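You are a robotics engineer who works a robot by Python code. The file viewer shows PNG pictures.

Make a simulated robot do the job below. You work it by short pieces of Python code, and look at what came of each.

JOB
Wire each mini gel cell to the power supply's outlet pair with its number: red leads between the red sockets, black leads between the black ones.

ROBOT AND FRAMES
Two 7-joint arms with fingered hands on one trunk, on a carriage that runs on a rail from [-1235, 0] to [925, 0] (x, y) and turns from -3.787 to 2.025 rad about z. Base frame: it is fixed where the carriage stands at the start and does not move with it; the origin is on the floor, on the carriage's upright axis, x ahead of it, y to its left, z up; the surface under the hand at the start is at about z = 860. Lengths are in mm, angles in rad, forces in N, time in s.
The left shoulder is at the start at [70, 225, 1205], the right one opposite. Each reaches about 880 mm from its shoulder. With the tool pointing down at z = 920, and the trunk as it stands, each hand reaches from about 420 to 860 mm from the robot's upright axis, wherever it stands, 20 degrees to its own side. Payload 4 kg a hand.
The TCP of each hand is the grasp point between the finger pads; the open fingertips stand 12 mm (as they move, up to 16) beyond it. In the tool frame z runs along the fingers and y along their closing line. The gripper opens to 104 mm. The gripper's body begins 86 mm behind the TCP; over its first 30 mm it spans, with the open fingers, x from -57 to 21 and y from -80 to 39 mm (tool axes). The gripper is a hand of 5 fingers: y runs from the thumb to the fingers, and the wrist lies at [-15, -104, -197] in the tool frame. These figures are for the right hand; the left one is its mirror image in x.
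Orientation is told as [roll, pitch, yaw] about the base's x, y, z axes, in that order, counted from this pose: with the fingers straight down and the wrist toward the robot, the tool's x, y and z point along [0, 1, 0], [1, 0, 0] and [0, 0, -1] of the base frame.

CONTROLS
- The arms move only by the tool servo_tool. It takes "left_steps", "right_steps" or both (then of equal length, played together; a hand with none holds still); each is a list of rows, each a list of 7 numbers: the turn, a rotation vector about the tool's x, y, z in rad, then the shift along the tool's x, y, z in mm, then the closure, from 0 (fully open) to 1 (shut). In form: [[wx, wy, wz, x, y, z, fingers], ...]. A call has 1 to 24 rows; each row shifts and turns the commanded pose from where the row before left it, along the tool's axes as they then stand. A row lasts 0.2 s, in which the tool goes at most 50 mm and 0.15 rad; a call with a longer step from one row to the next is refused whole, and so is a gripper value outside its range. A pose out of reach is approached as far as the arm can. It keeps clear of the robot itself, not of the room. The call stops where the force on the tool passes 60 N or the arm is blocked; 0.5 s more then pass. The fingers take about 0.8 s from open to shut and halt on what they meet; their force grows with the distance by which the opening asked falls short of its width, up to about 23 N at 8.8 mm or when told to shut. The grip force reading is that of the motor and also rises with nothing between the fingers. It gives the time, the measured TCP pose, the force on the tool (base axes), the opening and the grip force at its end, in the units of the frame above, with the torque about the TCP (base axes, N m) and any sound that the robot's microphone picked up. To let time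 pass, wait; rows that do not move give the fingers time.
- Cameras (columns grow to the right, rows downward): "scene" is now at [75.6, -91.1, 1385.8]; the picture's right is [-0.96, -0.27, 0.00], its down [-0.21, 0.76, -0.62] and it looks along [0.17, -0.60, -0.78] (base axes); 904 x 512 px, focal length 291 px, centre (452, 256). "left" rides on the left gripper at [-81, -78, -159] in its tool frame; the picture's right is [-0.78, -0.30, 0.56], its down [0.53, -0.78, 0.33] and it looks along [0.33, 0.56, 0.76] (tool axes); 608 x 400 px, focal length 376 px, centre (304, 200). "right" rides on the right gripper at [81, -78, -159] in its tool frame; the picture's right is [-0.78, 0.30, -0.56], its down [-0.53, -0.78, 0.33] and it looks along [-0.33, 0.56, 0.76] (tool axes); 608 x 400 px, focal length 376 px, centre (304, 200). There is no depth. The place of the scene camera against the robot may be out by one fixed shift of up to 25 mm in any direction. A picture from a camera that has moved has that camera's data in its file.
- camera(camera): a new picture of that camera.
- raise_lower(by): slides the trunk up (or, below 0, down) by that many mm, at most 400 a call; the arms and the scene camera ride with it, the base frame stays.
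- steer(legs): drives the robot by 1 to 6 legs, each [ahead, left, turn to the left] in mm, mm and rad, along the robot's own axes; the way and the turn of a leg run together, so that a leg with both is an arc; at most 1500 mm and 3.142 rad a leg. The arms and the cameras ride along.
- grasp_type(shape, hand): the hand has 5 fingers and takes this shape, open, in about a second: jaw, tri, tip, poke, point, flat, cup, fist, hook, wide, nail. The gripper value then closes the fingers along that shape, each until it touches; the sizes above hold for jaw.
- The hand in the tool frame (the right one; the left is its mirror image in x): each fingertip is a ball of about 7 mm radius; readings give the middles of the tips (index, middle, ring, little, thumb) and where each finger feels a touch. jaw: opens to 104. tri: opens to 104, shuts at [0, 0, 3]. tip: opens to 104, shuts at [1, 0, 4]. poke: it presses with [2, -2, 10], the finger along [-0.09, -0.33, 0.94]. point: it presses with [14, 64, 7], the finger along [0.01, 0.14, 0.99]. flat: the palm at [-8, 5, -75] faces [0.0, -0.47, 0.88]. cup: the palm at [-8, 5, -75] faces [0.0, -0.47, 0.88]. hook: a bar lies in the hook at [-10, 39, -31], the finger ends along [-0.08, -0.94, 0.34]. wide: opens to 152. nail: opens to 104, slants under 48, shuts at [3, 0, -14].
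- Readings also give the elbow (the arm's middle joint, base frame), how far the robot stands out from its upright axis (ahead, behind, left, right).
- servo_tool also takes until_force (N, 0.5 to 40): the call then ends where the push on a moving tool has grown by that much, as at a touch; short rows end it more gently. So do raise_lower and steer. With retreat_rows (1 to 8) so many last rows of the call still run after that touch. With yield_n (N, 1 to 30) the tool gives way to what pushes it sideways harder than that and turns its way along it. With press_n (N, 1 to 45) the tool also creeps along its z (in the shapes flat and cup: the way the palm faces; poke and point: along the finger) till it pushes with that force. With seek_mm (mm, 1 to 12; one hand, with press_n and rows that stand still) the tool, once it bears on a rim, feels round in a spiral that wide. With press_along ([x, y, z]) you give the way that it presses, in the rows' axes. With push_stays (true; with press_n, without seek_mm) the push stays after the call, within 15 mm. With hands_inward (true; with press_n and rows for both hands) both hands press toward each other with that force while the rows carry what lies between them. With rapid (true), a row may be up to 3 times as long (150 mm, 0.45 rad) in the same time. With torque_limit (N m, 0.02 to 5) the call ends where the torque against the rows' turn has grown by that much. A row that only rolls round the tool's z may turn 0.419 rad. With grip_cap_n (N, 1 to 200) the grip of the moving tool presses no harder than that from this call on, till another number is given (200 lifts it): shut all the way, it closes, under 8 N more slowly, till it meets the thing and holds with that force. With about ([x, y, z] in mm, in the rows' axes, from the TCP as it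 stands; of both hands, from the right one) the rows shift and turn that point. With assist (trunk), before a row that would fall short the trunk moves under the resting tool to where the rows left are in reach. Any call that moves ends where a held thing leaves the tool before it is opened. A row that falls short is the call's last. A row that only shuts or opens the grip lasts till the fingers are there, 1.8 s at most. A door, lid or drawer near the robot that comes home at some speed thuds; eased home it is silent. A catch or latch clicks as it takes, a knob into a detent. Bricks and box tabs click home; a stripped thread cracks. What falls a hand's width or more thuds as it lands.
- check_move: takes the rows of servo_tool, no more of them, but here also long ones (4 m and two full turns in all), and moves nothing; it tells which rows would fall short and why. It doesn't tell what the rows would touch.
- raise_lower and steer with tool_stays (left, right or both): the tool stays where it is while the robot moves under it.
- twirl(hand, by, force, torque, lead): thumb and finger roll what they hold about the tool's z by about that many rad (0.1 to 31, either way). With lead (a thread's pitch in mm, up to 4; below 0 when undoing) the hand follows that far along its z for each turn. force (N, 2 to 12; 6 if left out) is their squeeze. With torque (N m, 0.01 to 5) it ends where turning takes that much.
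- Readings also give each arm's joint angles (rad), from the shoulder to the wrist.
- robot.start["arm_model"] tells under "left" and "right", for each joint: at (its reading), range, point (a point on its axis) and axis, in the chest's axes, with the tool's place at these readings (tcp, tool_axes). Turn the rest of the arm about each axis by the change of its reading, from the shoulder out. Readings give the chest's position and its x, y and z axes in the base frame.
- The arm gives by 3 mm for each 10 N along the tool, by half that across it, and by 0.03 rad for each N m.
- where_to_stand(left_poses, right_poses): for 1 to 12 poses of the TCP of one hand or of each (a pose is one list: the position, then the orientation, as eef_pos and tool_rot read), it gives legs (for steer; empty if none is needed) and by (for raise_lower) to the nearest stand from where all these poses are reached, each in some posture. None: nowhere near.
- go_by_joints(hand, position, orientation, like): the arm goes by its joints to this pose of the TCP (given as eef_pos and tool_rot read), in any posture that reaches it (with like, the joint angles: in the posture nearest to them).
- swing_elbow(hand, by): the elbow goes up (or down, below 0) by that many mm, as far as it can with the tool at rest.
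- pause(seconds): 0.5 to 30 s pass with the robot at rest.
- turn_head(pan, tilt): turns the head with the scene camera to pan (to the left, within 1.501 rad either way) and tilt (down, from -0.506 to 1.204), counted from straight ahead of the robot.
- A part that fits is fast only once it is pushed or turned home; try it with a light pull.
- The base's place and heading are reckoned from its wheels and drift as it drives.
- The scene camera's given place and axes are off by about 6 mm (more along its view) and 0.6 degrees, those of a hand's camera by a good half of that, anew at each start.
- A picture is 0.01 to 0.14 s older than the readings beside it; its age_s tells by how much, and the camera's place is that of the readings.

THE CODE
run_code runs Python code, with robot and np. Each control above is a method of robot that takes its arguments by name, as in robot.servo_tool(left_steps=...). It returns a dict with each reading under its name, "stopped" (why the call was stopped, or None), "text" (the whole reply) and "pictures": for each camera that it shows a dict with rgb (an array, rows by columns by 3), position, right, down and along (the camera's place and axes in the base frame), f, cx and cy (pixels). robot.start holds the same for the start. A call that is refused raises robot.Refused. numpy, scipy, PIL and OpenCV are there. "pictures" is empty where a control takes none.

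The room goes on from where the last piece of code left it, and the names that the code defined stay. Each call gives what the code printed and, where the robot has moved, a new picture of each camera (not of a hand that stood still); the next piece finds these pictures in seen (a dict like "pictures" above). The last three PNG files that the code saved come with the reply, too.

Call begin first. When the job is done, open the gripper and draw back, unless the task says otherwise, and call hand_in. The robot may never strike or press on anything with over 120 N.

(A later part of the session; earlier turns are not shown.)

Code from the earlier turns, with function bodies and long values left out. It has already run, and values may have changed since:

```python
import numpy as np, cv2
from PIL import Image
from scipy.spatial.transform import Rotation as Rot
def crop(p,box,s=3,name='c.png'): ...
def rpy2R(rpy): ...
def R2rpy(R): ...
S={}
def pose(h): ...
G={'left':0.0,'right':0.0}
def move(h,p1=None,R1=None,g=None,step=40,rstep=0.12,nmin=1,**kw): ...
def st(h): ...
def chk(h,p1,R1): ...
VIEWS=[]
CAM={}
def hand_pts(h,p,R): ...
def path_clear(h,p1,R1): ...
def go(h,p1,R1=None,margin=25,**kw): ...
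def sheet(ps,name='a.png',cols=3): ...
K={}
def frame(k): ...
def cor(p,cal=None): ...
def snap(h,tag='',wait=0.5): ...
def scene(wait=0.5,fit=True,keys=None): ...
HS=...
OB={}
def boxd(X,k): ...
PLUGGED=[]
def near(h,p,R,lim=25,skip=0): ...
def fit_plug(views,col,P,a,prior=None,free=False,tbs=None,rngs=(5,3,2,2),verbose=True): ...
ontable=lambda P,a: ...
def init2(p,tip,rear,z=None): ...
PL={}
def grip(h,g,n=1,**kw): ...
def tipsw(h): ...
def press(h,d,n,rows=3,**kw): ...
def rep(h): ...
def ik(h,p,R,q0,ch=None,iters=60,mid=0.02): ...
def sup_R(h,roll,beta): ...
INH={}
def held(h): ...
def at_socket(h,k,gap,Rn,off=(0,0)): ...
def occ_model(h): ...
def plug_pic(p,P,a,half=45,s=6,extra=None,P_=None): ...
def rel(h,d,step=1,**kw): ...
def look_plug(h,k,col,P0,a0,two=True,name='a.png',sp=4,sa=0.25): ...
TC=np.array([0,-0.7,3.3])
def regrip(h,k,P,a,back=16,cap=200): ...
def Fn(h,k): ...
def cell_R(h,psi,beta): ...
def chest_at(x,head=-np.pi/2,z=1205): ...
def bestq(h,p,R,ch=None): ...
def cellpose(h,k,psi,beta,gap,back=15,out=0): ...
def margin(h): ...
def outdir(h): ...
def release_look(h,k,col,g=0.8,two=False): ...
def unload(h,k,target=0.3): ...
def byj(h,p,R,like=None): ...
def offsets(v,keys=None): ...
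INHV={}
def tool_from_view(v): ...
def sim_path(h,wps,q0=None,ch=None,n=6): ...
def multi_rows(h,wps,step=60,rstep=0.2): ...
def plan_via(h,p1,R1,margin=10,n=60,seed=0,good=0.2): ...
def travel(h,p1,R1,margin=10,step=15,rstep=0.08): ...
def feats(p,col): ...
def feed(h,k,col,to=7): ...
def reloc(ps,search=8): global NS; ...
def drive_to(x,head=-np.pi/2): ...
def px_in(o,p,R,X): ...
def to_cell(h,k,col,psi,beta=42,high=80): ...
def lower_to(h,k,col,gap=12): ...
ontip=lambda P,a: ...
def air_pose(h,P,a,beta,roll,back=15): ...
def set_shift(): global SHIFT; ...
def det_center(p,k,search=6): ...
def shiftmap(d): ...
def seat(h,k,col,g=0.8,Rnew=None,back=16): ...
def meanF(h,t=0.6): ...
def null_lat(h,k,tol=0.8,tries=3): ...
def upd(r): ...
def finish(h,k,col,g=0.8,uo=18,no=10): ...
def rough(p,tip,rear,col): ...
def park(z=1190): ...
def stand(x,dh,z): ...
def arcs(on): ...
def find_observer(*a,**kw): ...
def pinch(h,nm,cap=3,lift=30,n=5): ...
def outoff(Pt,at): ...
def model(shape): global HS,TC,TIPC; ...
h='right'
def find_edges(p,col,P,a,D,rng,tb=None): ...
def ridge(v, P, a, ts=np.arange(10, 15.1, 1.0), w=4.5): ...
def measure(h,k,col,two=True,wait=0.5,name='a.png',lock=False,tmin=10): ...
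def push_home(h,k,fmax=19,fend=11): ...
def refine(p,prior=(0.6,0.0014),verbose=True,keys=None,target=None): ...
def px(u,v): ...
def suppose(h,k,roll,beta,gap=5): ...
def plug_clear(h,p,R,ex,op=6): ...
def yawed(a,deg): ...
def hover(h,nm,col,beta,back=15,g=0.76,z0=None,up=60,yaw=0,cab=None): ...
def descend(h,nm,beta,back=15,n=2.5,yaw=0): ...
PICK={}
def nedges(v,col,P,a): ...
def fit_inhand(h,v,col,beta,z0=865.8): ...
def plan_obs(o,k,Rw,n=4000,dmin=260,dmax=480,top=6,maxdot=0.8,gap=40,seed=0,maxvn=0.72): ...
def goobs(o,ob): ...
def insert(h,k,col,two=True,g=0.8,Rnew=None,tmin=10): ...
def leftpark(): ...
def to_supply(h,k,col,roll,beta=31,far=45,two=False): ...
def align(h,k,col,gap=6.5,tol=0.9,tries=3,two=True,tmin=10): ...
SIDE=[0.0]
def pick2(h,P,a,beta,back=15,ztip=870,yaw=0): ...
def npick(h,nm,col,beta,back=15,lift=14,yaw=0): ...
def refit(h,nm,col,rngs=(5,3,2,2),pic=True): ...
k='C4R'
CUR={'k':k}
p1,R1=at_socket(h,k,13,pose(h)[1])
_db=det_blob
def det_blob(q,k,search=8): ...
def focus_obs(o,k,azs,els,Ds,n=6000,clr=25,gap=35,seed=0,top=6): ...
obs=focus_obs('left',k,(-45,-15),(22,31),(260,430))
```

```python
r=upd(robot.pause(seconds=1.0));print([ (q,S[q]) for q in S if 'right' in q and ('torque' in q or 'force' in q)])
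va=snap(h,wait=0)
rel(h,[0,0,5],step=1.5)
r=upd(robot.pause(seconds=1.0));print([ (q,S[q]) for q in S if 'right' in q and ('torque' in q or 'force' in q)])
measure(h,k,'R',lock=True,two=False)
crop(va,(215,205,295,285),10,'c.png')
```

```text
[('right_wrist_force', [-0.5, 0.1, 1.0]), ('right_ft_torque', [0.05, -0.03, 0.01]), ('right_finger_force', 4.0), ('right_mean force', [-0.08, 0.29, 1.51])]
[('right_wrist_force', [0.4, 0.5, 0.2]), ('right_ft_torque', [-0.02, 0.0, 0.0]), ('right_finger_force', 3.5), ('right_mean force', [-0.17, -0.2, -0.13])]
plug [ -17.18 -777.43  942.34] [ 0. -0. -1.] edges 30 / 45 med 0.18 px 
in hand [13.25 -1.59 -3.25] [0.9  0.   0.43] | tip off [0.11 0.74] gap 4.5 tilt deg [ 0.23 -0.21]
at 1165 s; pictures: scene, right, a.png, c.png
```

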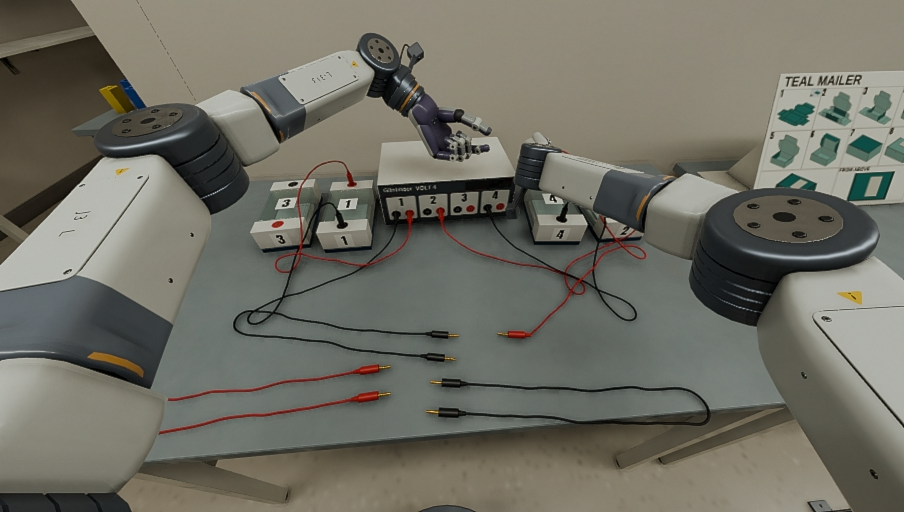

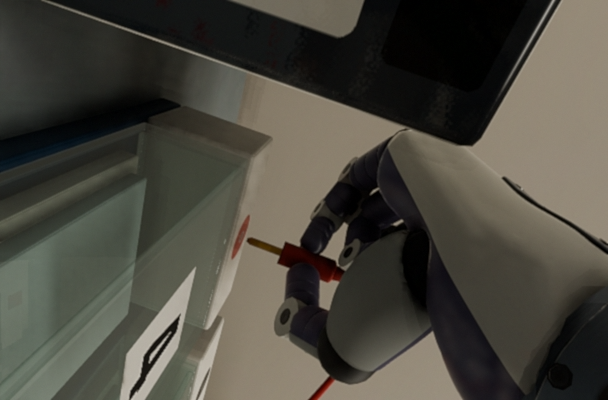

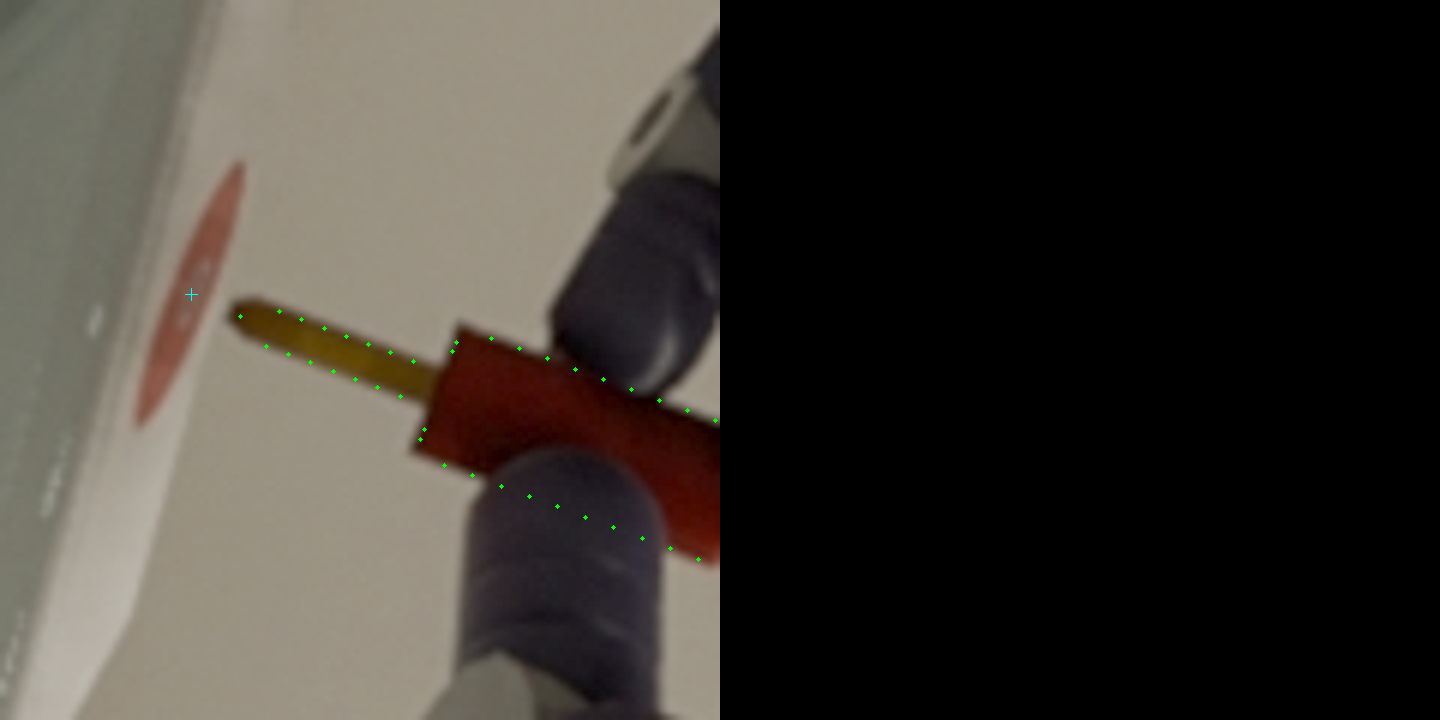

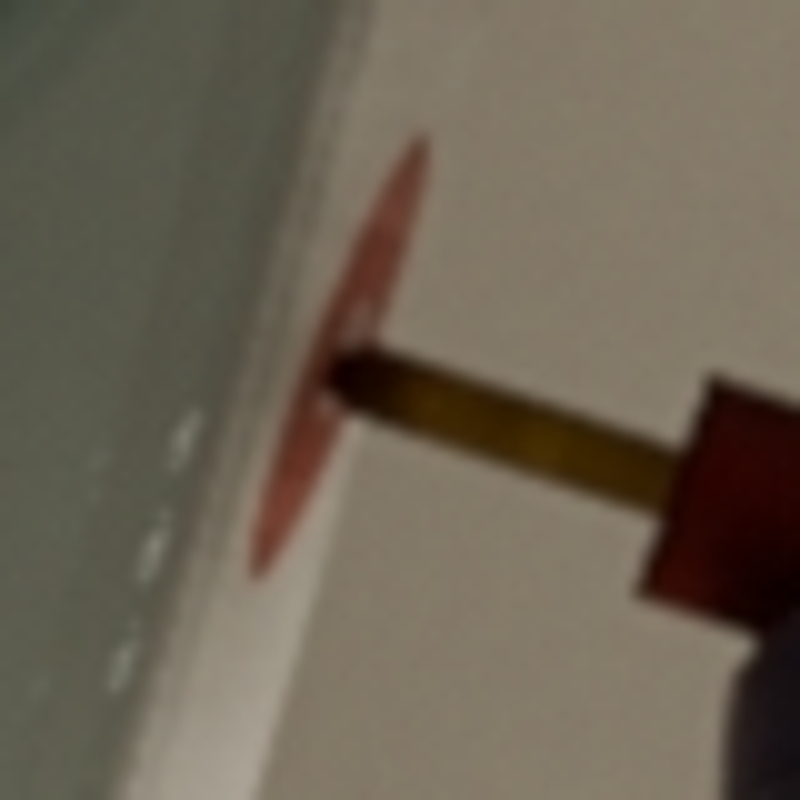

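```python
def camdir(h,k):
    n=frame(k)[2];p,R=pose(h);w=p+R@CAM[h][0]-K[k];w-=n*(w@n);return w/np.linalg.norm(w)
def bias(h,k,d):
    # the pin is really d mm nearer to the camera than thought
    p,R=pose(h);INH[h]=(INH[h][0]+R.T@camdir(h,k)*d,INH[h][1])
bias(h,k,2.2)
print(feed(h,k,'R'));rep(h);print(margin(h),near(h,*pose(h),skip=2))
```

```text
STOP stopped in row 11 (right hand): the force on the tool changed by as much as was asked; the commanded pose now lies on the row's line, as far along as the tool got
  by pose: tip off [0.5  0.76] depth 5.7 Fn 0.8
plug [ -16.98 -778.56  933.01] [ 0.02  0.   -1.  ] edges 15 / 45 med 0.13 px 
shoulder gap 13.2 tilt deg [0.88 0.09]
right p [-27.1, -786.0, 942.1] F [1.1, -0.9, 4.5] w 5.4 gf 8.7 tips [4.1, 9.4, -13.1] [3.4, -12.2, -15.3] touch [[3.4, 3.5, -11.0], None, None, None, [2.8, -7.5, -12.5]]
  by pose: tip off [ 0.77 -1.65] depth 6.3 Fn 4.5
13.211031245101594
right p [-27.1, -786.0, 942.1] F [1.1, -0.9, 4.5] w 5.4 gf 8.7 tips [4.1, 9.4, -13.1] [3.4, -12.2, -15.3] touch [[3.4, 3.5, -11.0], None, None, None, [2.8, -7.5, -12.5]]
(np.float64(0.13), 7, np.float64(0.763)) {'c4': (19, 2), 'supply': (7, 24)}
at 1172 s; pictures: scene, right, b.png
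```

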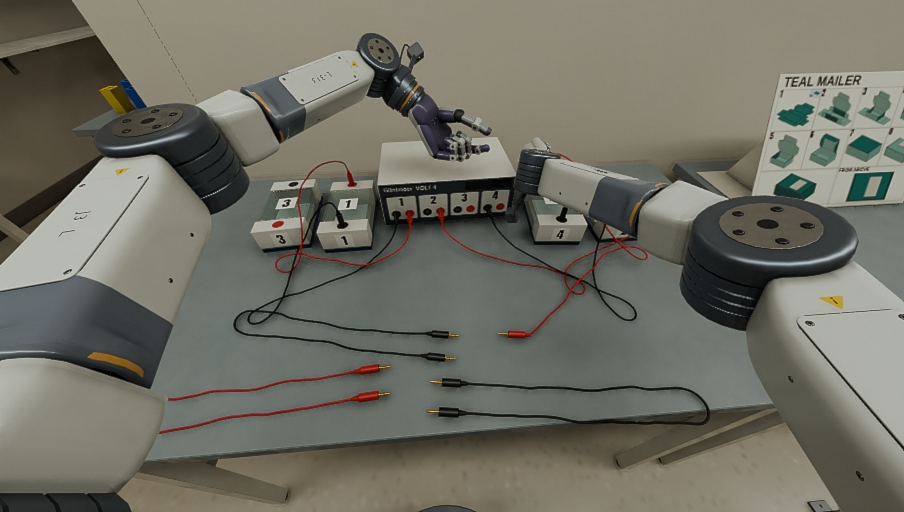

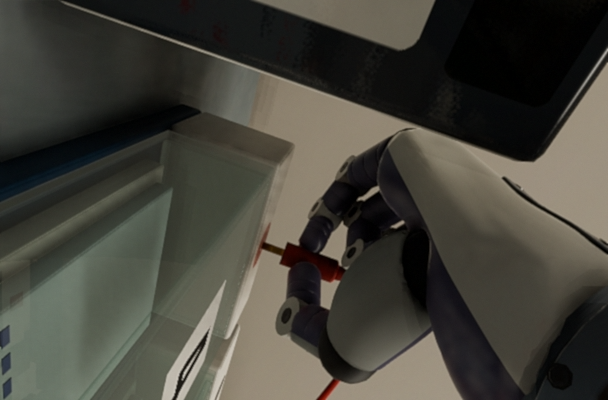

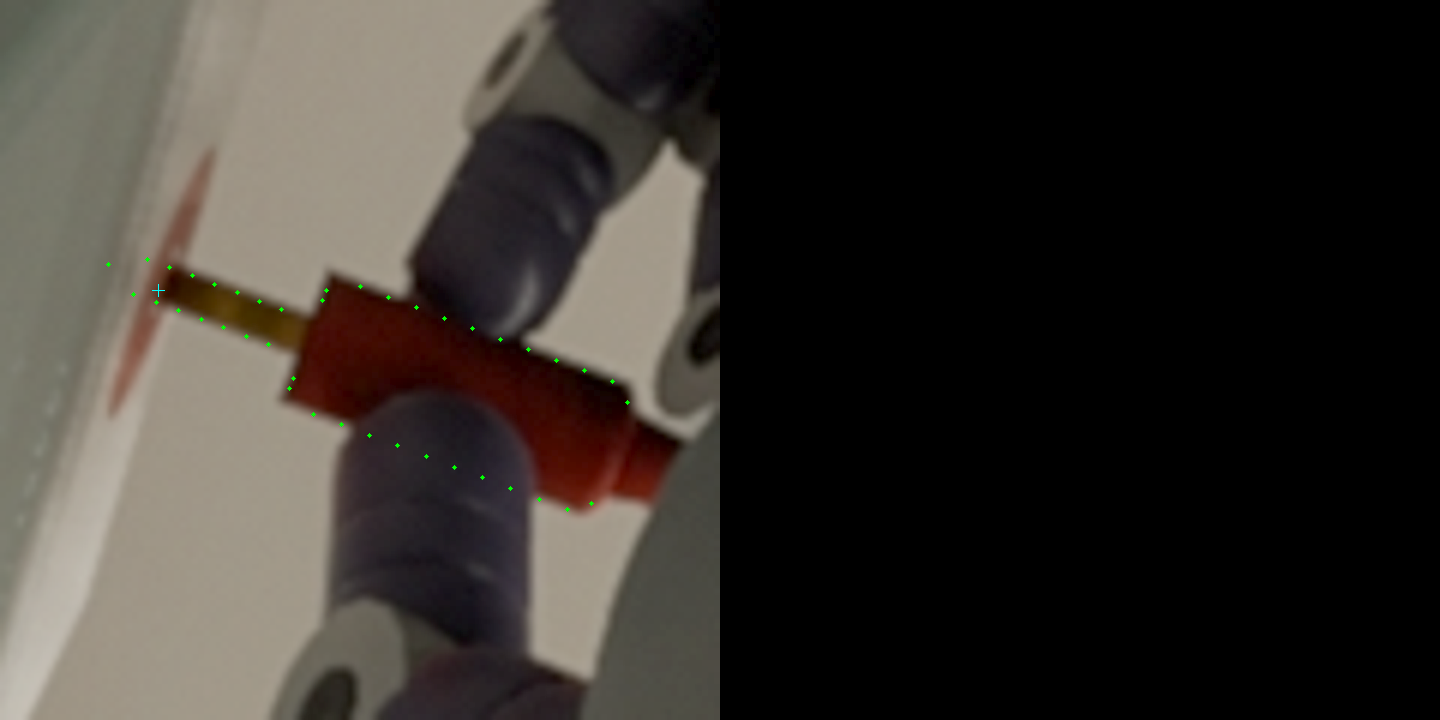

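```python
def seat(h,k,col,g=0.8,Rnew=None,back=16,uo=18,no=10):
    n=frame(k)[2];upd(robot.pause(seconds=0.5));f=Fn(h,k)
    P,a=held(h);d=(P-K[k])@n
    if f>1.5:rel(h,n*(f-0.5)*0.25,step=1)
    grip(h,g);rep(h);CUR['in']=True
    a=-n+(np.array([0,0,0.04]) if k[0]=='S' else 0);a=a/np.linalg.norm(a);P=K[k]-a*(d+0.5)
    P,a=look_plug(h,k,col,P,a,two=False,name='b.png',sa=0.04)
    gap=(P-K[k])@n
    if not(gap<14.8 and -a@n>0.98):print('NOT SEATED?');return False
    if Rnew is not None:
        c=P-a*back;print(near(h,c-Rnew@TC,Rnew,skip=2));move(h,c-Rnew@TC,Rnew,step=2,rstep=0.03)
    regrip(h,k,P,a,back=back)
    ok=push_home(h,k);print('snapped',ok,margin(h),near(h,*pose(h),skip=2))
    if ok:finish(h,k,col,g,uo=uo,no=no);CUR.clear()
    return ok
Rn=cell_R(h,30,30);c=cellpose(h,k,30,30,0,back=16);print(near(h,*c,skip=2),bestq(h,*c)[:2],chk(h,*c)[:60])
print(seat(h,k,'R',Rnew=Rn,uo=4,no=18),PLUGGED)
```

```text
{'c4': (9, 2), 'supply': (11, 24)} (np.float64(0.21462791861439), array([ 1.66, -0.08, -2.22,  0.73, -2.34,  0.61, -2.79])) every row is in reach
right fingertips at the last pose, as 
right p [-27.6, -785.1, 939.6] F [-0.1, 0.0, -0.1] w 21.0 gf 0.1 tips [3.4, 18.8, -12.7] [2.1, -19.2, -15.1] touch None
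(no landmarks in right view, last correction kept)
plug [ -17.12 -779.05  930.93] [ 0.01  0.03 -1.  ] edges 22 / 45 med 0.24 px 
shoulder gap 11.1 tilt deg [0.6  1.69]
{'c4': (20, 2), 'supply': (14, 24)}
centre err [-3.37 -1.84 -0.41]
right p [-25.2, -784.7, 942.6] F [1.5, -0.2, 1.0] w 4.8 gf 7.2 tips [3.9, 8.3, -13.0] [3.7, -13.2, -14.6] touch [[2.7, 3.5, -12.8], None, None, None, [2.3, -8.2, -13.3]]
right p [-25.5, -784.9, 942.2] F [-0.6, 0.4, 0.6] w 4.1 gf 23.1 tips [3.9, 8.3, -13.0] [1.8, -12.3, -14.7] touch [[3.5, 3.3, -10.0], None, None, None, [3.4, -7.9, -11.1]]
   gap 10.4 F 3.4 lat [ 0.95 -0.75] gf 23.0 snap False
   gap 6.8 F 3.8 lat [-0.5   0.34] gf 23.2 snap False
   gap 6.7 F 5.3 lat [0.42 1.37] gf 22.6 snap False
   gap 5.5 F 8.7 lat [-0.12  0.88] gf 23.4 snap False
   gap 2.9 F 8.9 lat [ 0.69 -1.04] gf 22.9 snap False
   gap 2.7 F 9.4 lat [-0.5   0.85] gf 22.6 snap False
   gap 2.9 F 11.9 lat [0.17 0.44] gf 23.6 snap False
SOUND heard: snap
    ['heard: snap']
   gap -0.4 F 8.3 lat [0.75 0.96] gf 23.0 snap True
   gap 0.0 F 9.6 lat [0.29 0.85] gf 22.8 snap True
   gap -0.1 F 12.1 lat [ 0.37 -1.28] gf 23.0 snap True
snapped True (np.float64(0.06), 7, np.float64(0.688)) {'c4': (9, 2), 'supply': (9, 24)}
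unload [(12.4, 11.2), (6.9, 11.3), (5.0, 11.5), (2.1, 11.7), (2.6, 11.1), (2.9, 11.2)]
(no landmarks in right view, last correction kept)
True ['S1B', 'C1B', 'S1R', 'C1R', 'C2R', 'S2R', 'C4B', 'S4B', 'C4R']
at 1206 s; pictures: scene, right, b.png, f.png
```

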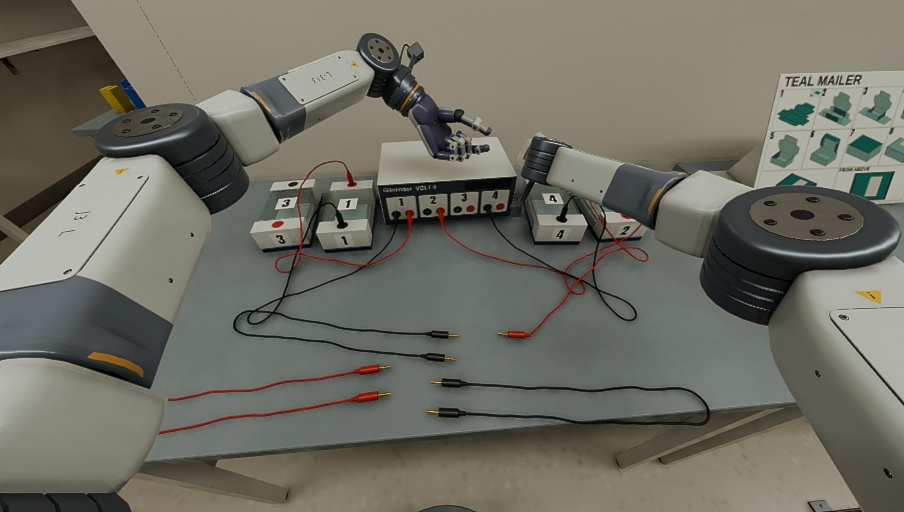

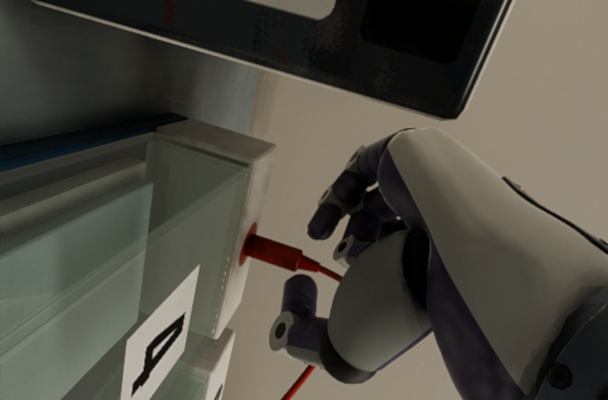

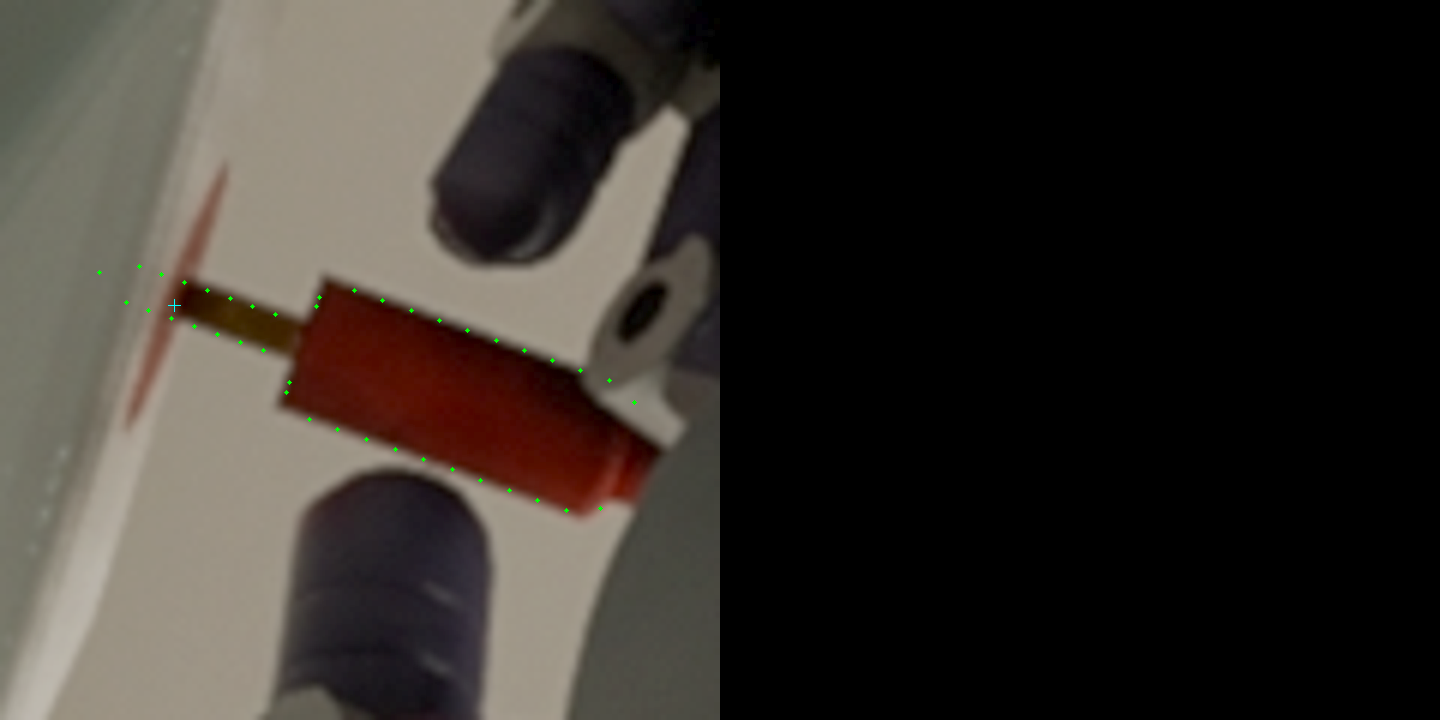

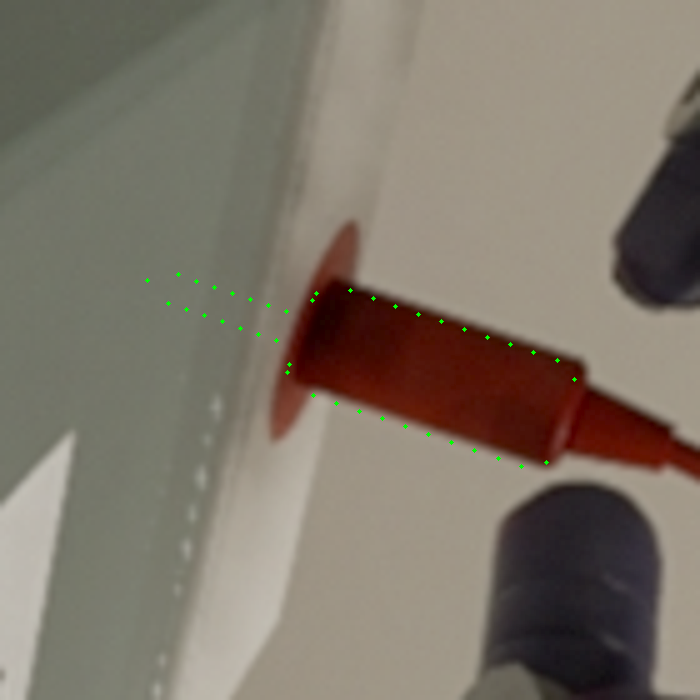

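```python
leftpark()
p,R=pose(h)
for d in ([4,2,22],[22,14,16],[25,25,20]):
    p=p+d;print(path_clear(h,p,R));r=go(h,p,R,margin=6,step=8)
    if r is None or r['stopped']:break
rep(h)
```

```text
path score 0.33 via []
left [434.6, -555.4, 1129.3] [0.001, 0.295, -1.927] F [1.1, -0.5, 0.2] w 22.8 gf 0.0 q [2.14, 1.154, -1.597, 1.829, -1.443, 1.717, -2.457] elb [712.7, -372.6, 1214.3]
(1, 'plugC4R', 1, np.float64(0.0))
NOT MOVED, clearance (1, 'plugC4R', 1, np.float64(0.0))
right p [-23.4, -784.1, 948.1] F [-0.4, 0.1, 0.1] w 21.4 gf 0.1 tips [1.4, 17.9, -13.6] [3.1, -17.6, -14.7] touch None
at 1210 s; pictures: scene, left
```

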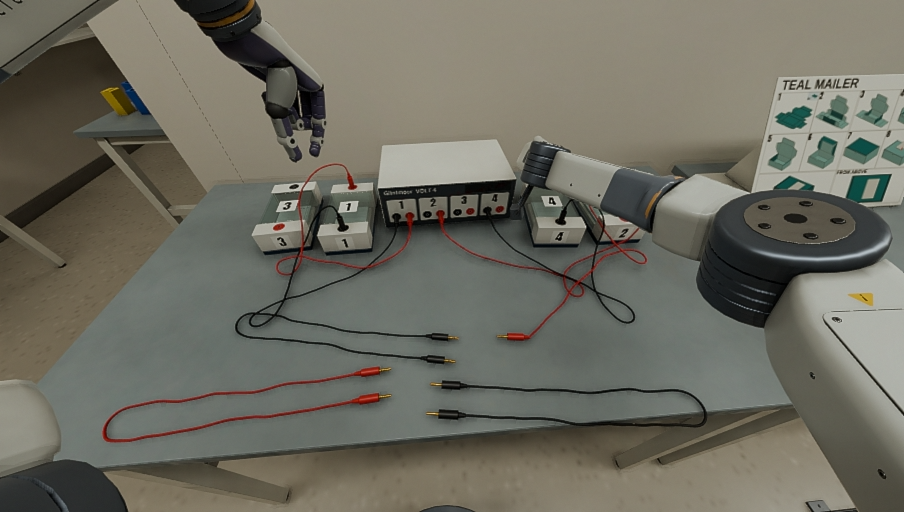

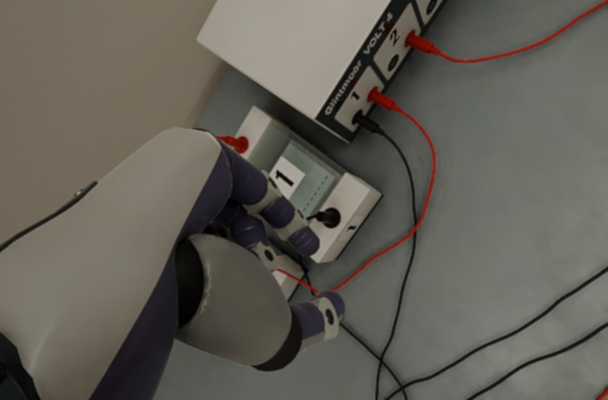

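```python
p,R=pose(h)
for d,m in (([4,2,22],0),([22,14,18],6),([25,25,20],6)):
    p=p+d;print(path_clear(h,p,R));r=go(h,p,R,margin=m,step=8)
    if r is None or r['stopped']:break
rep(h)
```

```text
(1, 'plugC4R', 1, np.float64(0.0))
(15, 'plugC4R', 1, np.float64(0.0))
(25, 'supply', 4, np.float64(0.0))
right p [26.4, -743.5, 1008.9] F [-0.3, 0.5, 1.1] w 21.4 gf 0.1 tips [1.4, 17.9, -13.6] [3.1, -17.6, -14.7] touch None
at 1214 s; pictures: scene, right
```

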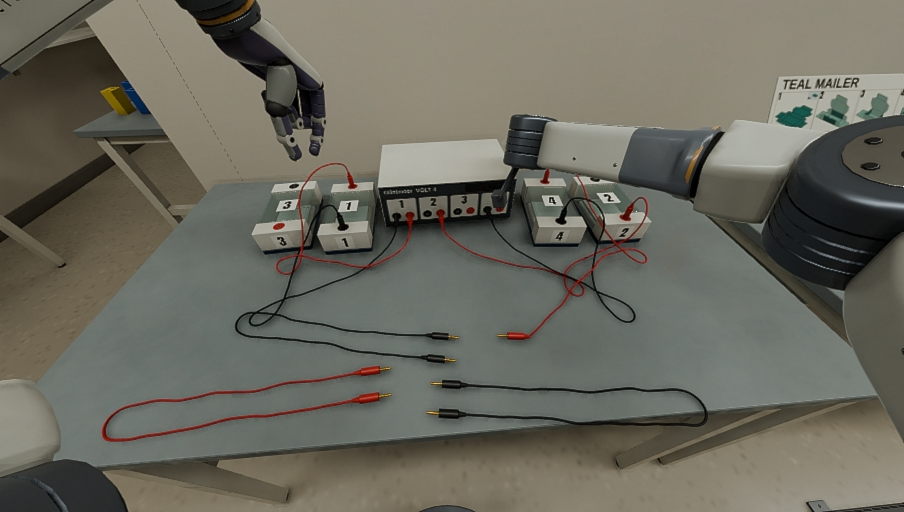

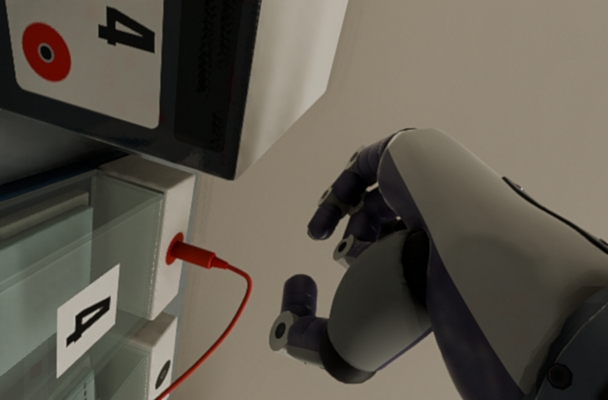

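```python
arcs(True)
try:
    r=go(h,[110,-610,1040],pose(h)[1],margin=10,step=25)
    r=travel(h,[130,-480,1000],rpy2R([0.5,0,-1.6]),margin=25,step=30,rstep=0.12)
finally:arcs(False)
k='S4R'
for shape,beta in (('nail',31),('tip',40)):
    model(shape)
    for roll in (8,12,16,20,24,28):
        c=suppose(h,k,roll,beta,gap=0);c1=suppose(h,k,roll,beta,gap=11);print(shape,roll,near(h,*c,lim=16),near(h,*c1,lim=10),round(bestq(h,*c)[0],2))
model('nail')
sc=scene();PL['r1']=fit_plug([sc],'R',*init2(sc,(497,336),(525,337)),ontable,rngs=(4,2.5,2,1.5))
crop(sc,(380,150,700,380),5,'s.png')
```

```text
path score 0.36 via []
nail 8 {'c4': (10, 4), 'supply': (9, 1), 'plugS4B': (-9, 7)} {'c4': (9, 4), 'plugS4B': (-9, 7)} 0.27
nail 12 {'c4': (9, 4), 'supply': (9, 1), 'plugS4B': (-6, 7)} {'c4': (7, 4), 'plugS4B': (-6, 7)} 0.3
nail 16 {'c4': (7, 4), 'supply': (9, 1), 'plugS4B': (-4, 7)} {'c4': (6, 4), 'plugS4B': (-4, 7)} 0.33
nail 20 {'c4': (4, 5), 'supply': (9, 1), 'plugS4B': (-2, 7)} {'c4': (3, 5), 'plugS4B': (-2, 7)} 0.35
nail 24 {'c4': (1, 5), 'supply': (9, 1), 'plugS4B': (0, 7)} {'c4': (0, 5), 'plugS4B': (0, 7)} 0.38
nail 28 {'c4': (-1, 5), 'supply': (9, 1), 'plugS4B': (2, 7)} {'c4': (-2, 5), 'plugS4B': (2, 7)} 0.41
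tip 8 {'c4': (14, 13), 'supply': (8, 1), 'plugS4B': (3, 7)} {'plugS4B': (3, 1)} 0.35
tip 12 {'c4': (11, 18), 'supply': (8, 1), 'plugS4B': (3, 1)} {'plugS4B': (3, 1)} 0.38
tip 16 {'c4': (7, 14), 'supply': (8, 1), 'plugS4B': (3, 1)} {'c4': (6, 14), 'plugS4B': (3, 1)} 0.41
tip 20 {'c4': (4, 14), 'supply': (8, 1), 'plugS4B': (4, 1)} {'c4': (3, 14), 'plugS4B': (4, 1)} 0.44
tip 24 {'c4': (0, 14), 'supply': (8, 1), 'plugS4B': (4, 1)} {'c4': (-1, 14), 'plugS4B': (4, 1)} 0.47
tip 28 {'c4': (-2, 14), 'supply': (8, 1), 'plugS4B': (5, 1)} {'c4': (-3, 14), 'plugS4B': (5, 1)} 0.49
scene fit 14 0.09 [-0.3  -1.38 -0.79]
plug [ 150.56 -398.02  865.79] [ 0.99 -0.1  -0.  ] edges 43 / 43 med 0.12 px
at 1219 s; pictures: scene, right, s.png
```

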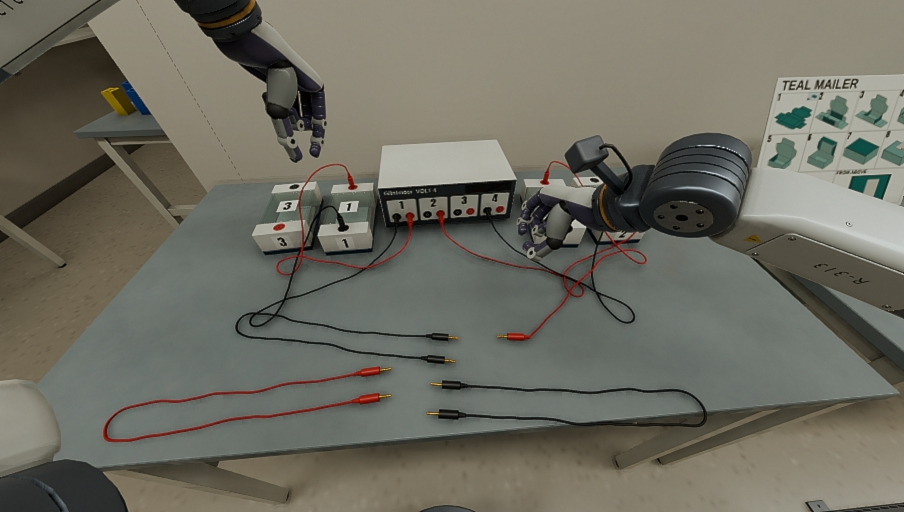

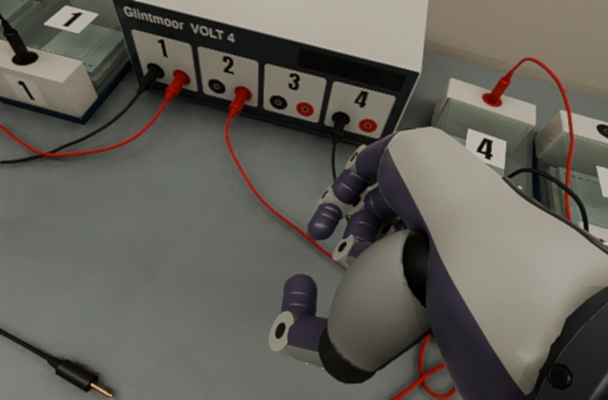

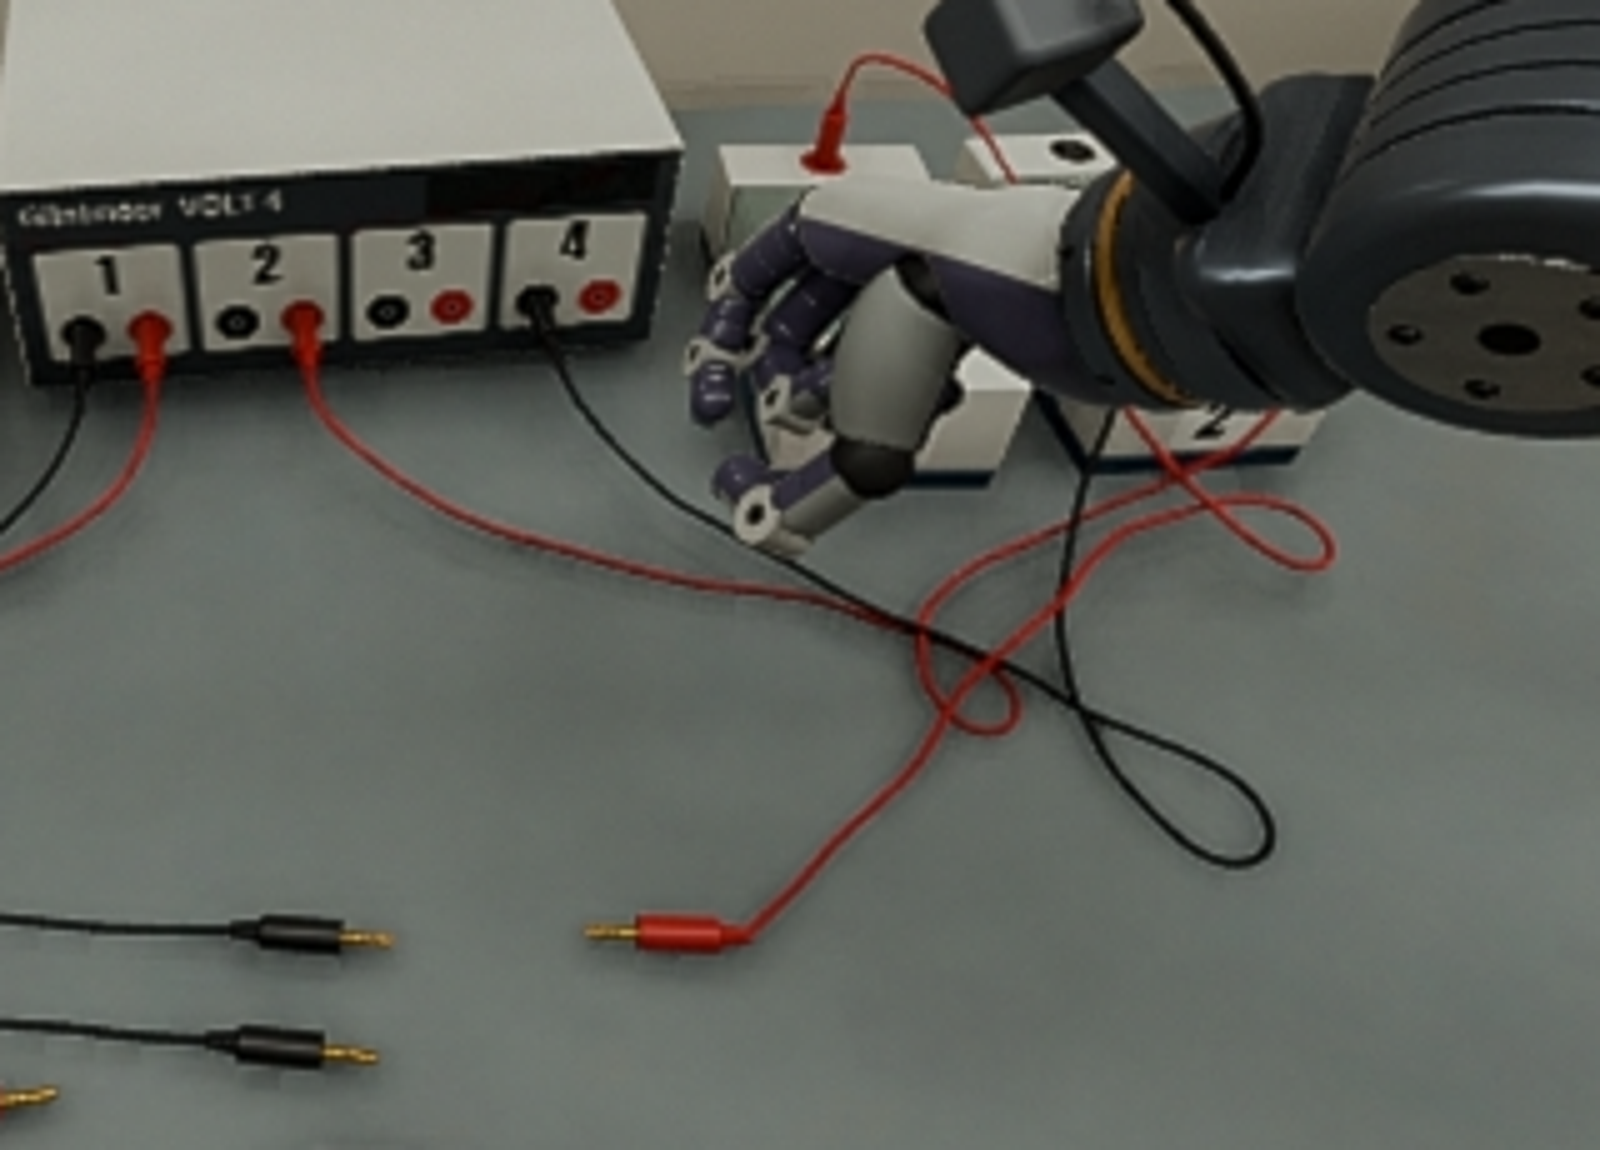

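```python
SHAPE={'right':'nail','left':'tip'}
def setshape(h,shape,g=0.76):
    upd(robot.grasp_type(shape=shape,hand=h));G[h]=0.0;SHAPE[h]=shape;model(shape);grip(h,g)
def fit_inhand(h,v,col,beta,z0=865.8,back=15):
    pv,Rv=tool_from_view(v);s=1 if h=='right' else -1;b=np.radians(beta);best=None
    ov=np.array([-s*np.sin(b),0,np.cos(b)])*(2.2 if SHAPE[h]=='nail' else 4)
    for y,ay in ((-3.2,-0.08),(-1.5,0),(-4.5,-0.14),(0,0.06),(-2.5,-0.04),(0,0),(-3,0.05),(1.5,0)):
        a0=np.array([s*np.cos(b),ay,np.sin(b)]);a0/=np.linalg.norm(a0);Pt=TC*[s,1,1]+a0*(back-0.5)+ov;Pt[1]=y
        P,a=fit_plug([v],col,pv+Rv@Pt,Rv@a0,lambda P,a:np.array([(P[2]-z0)/0.2,a[2]/0.015]),rngs=(5,3,2,2),verbose=False)
        n=nedges(v,col,P,a)
        if best is None or n>best[0]:best=(n,P,a)
        if n>=30:break
    print('edges',best[0]);return best[1:]
def tpick(h,nm,col,beta=40,back=15,lift=12):
    descend(h,nm,beta,back=back,n=2.5);tz=[float(round(t[2],1)) for t in tipsw(h)];print('tips z',tz)
    if np.mean(tz)>PL[nm][0][2]+6:
        print('TOO HIGH');rel(h,[0,0,15],step=6);return False
    G[h]=1.0
    press(h,[0,0,-1],2.5,rows=5,grip_cap_n=6);rep(h)
    v=refine(snap(h,wait=0.5),verbose=False);v['occ']=occ_model(h)
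    P,a=fit_inhand(h,v,col,beta,PL[nm][0][2],back)
    pv,Rv=tool_from_view(v);INHV[h]=(Rv.T@(P-pv),Rv.T@a);p,R=pose(h);INH[h]=(R.T@(P-p),R.T@a)
    print('in hand',*INHV[h],'out',round(outoff(*INHV[h]),1));PICK[h]=INHV[h]
    im=[plug_pic(v,P,a,half=60,s=5)]
    rel(h,[0,0,lift],step=4)
    v=cor(snap(h,wait=1));rep(h);pv,Rv=tool_from_view(v)
    im.append(plug_pic(v,pv+Rv@INHV[h][0],Rv@INHV[h][1],half=60,s=5));sheet(im,'p.png',cols=2)
    t=S.get(h+'_touch');ok=bool(t and t[0] and t[4] and S[h+'_gripper_width']>3)
    if ok:PL.pop(nm)
    return ok
setshape(h,'tip');SIDE[0]=0
pl=hover(h,'r1','R',39)
if pl is not None:print(tpick(h,'r1','R',39))
```

```text
clear {'table': (13, 7)} {}
path score 0.25 via []
(no landmarks in right view)
plug [ 150.67 -396.33  865.79] [ 0.99 -0.12 -0.  ] edges 31 / 43 med 0.1 px 
margin (np.float64(0.22), 4, np.float64(0.785))
right p [133.3, -394.3, 872.4] F [-0.6, 0.4, 3.3] w 23.9 gf 0.0 tips [-0.4, 18.1, 4.0] [-0.1, -20.5, 3.2] touch [[-5.0, 19.2, 11.4], None, None, None, [-5.5, -21.9, 12.0]]
want [ 133.72 -394.3   872.55]
tips z [869.1, 869.8]
right p [132.5, -395.1, 871.7] F [0.0, 0.9, 0.5] w 5.1 gf 2.6 tips [0.6, 9.0, 3.8] [0.7, -11.9, 3.0] touch [[-0.7, 4.4, 6.1], None, None, None, [-0.8, -7.3, 5.2]]
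(no landmarks in right view)
edges 29
in hand [ 9.75 -1.64 17.35] [ 0.77 -0.03  0.64] out 4.6
right p [134.5, -394.3, 884.3] F [1.0, -0.8, 0.4] w 3.7 gf 2.2 tips [0.7, 8.7, 4.9] [0.7, -11.9, 3.0] touch [[0.0, 5.7, 5.7], None, None, None, [-0.7, -6.6, 5.6]]
True
at 1236 s; pictures: scene, right, h.png, p.png
```

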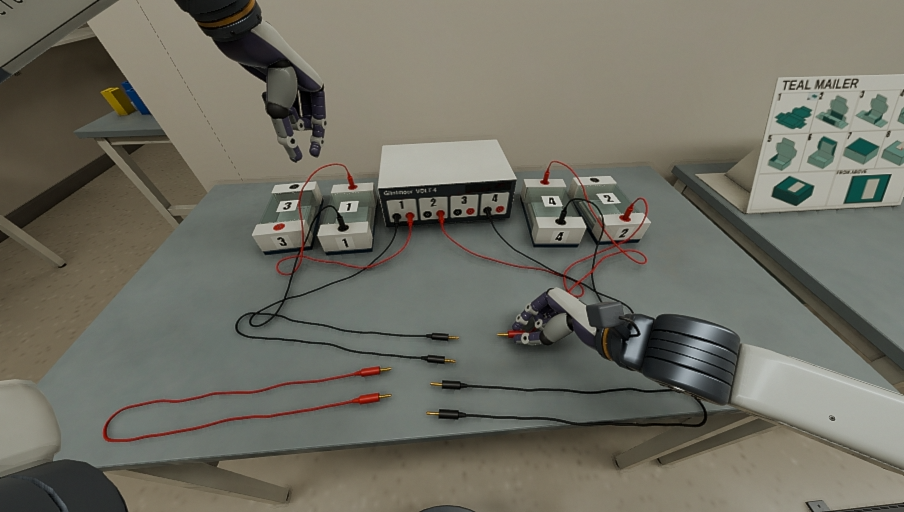

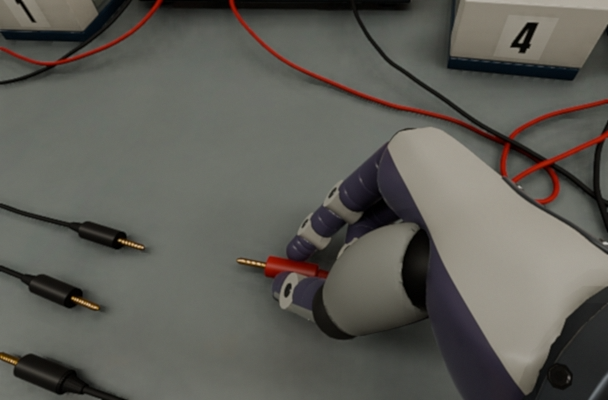

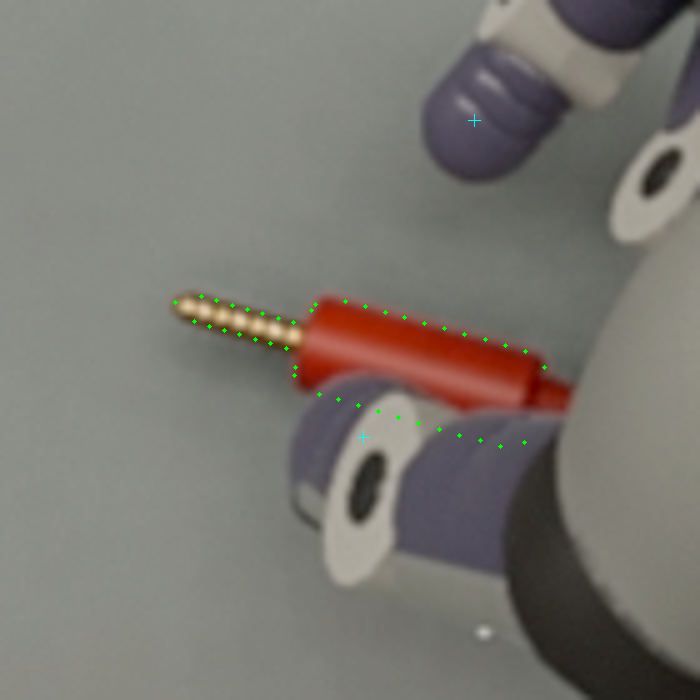

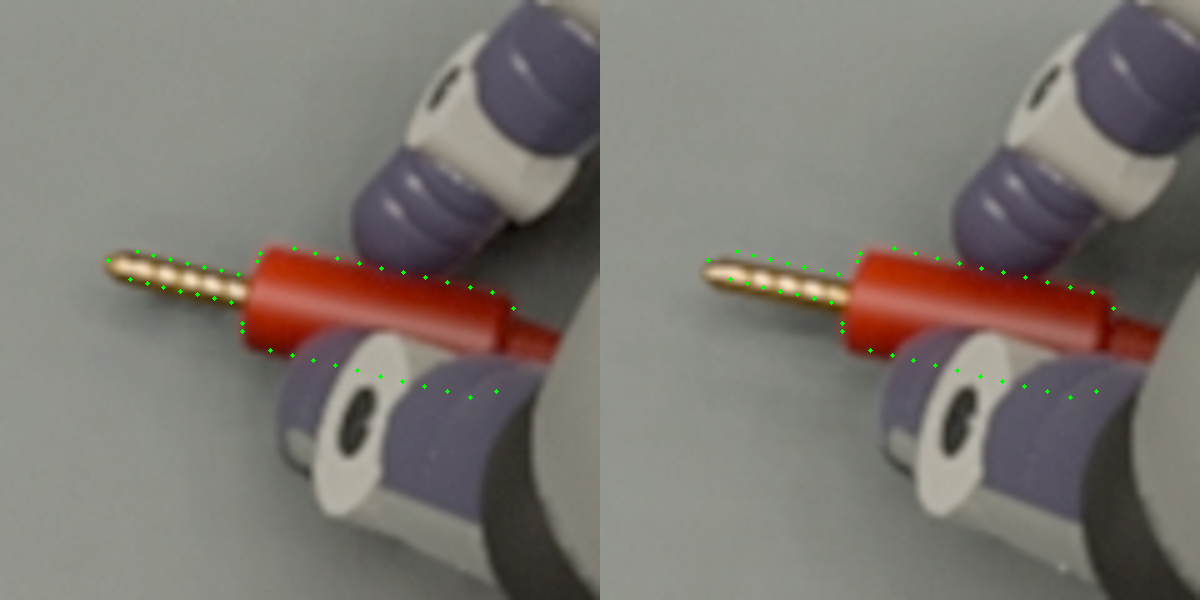

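```python
v0=VIEWS[-1];v1=snap(h,wait=2);rep(h)
d=np.abs(v0['rgb'][245:285,235:325].astype(float)-v1['rgb'][245:285,235:325]).mean();print('change',d)
k='S4R';CUR={'k':k}
def to_supply(h,k,col,roll,beta=31,far=45,two=False,zmin=912,up=15):
    p1,R1=at_socket(h,k,far,sup_R(h,roll,beta));p1=p1+[0,0,up]
    p,R=pose(h)
    if p[2]<zmin:rel(h,[0,0,zmin+3-p[2]],step=7)
    r=travel(h,p1,R1,margin=10,step=12,rstep=0.06);rep(h)
    if r is None:return False
    measure(h,k,col,two=False,name='b.png')
    p1,R1=at_socket(h,k,12,pose(h)[1]);print(near(h,p1,R1,skip=2));r=go(h,p1,R1,margin=0,step=6)
    if r is None or r['stopped']:return False
    measure(h,k,col,two=two,lock=True);st(h);print('margin',margin(h));return True
if S[h+'_gripper_width']>3 and d<5:print(to_supply(h,k,'R',11,beta=39,zmin=900,up=10))
```

```text
right p [134.6, -394.3, 884.3] F [0.5, 0.2, -0.3] w 6.5 gf 2.8 tips [1.4, 9.1, 4.5] [0.7, -11.9, 3.0] touch [[-0.9, 4.7, 5.6], None, None, None, [-1.2, -6.7, 4.8]]
change 11.16324074074074
at 1238 s; pictures: scene
```

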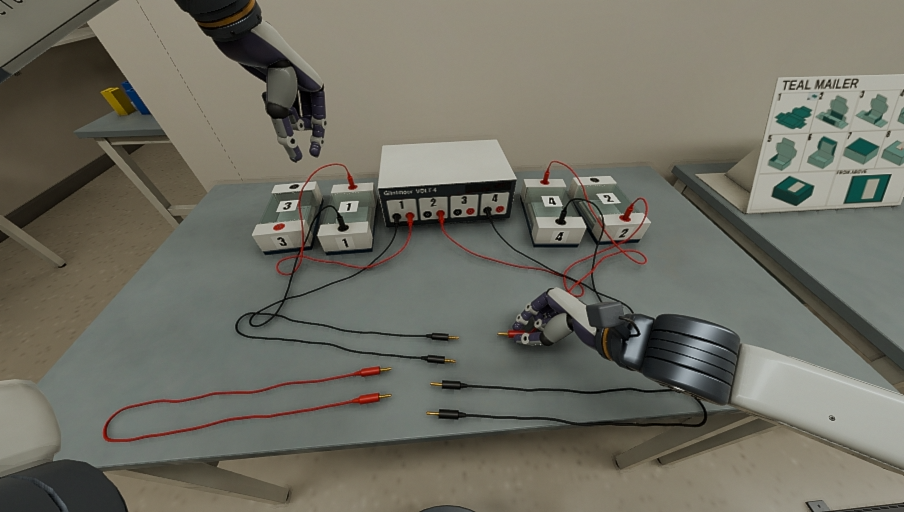

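```python
v2=snap(h,wait=2);rep(h);v3=snap(h,wait=2);rep(h)
sheet([np.array(Image.fromarray(v['rgb'][225:315,225:345]).resize((720,540),Image.BICUBIC)) for v in (v0,v1,v2,v3)],'a.png',cols=2)
```

```text
right p [134.5, -394.3, 884.3] F [-0.3, 0.5, 0.4] w 6.5 gf 3.3 tips [1.4, 9.1, 4.5] [0.7, -11.9, 3.0] touch [[-0.6, 4.7, 5.7], None, None, None, [-0.5, -5.9, 4.9]]
right p [134.6, -394.3, 884.3] F [-0.2, -0.1, -0.4] w 6.5 gf 2.5 tips [1.4, 9.1, 4.5] [0.7, -11.9, 3.0] touch [[-0.6, 4.4, 6.0], None, None, None, [-1.2, -6.8, 5.1]]
at 1242 s; pictures: scene, a.png
```

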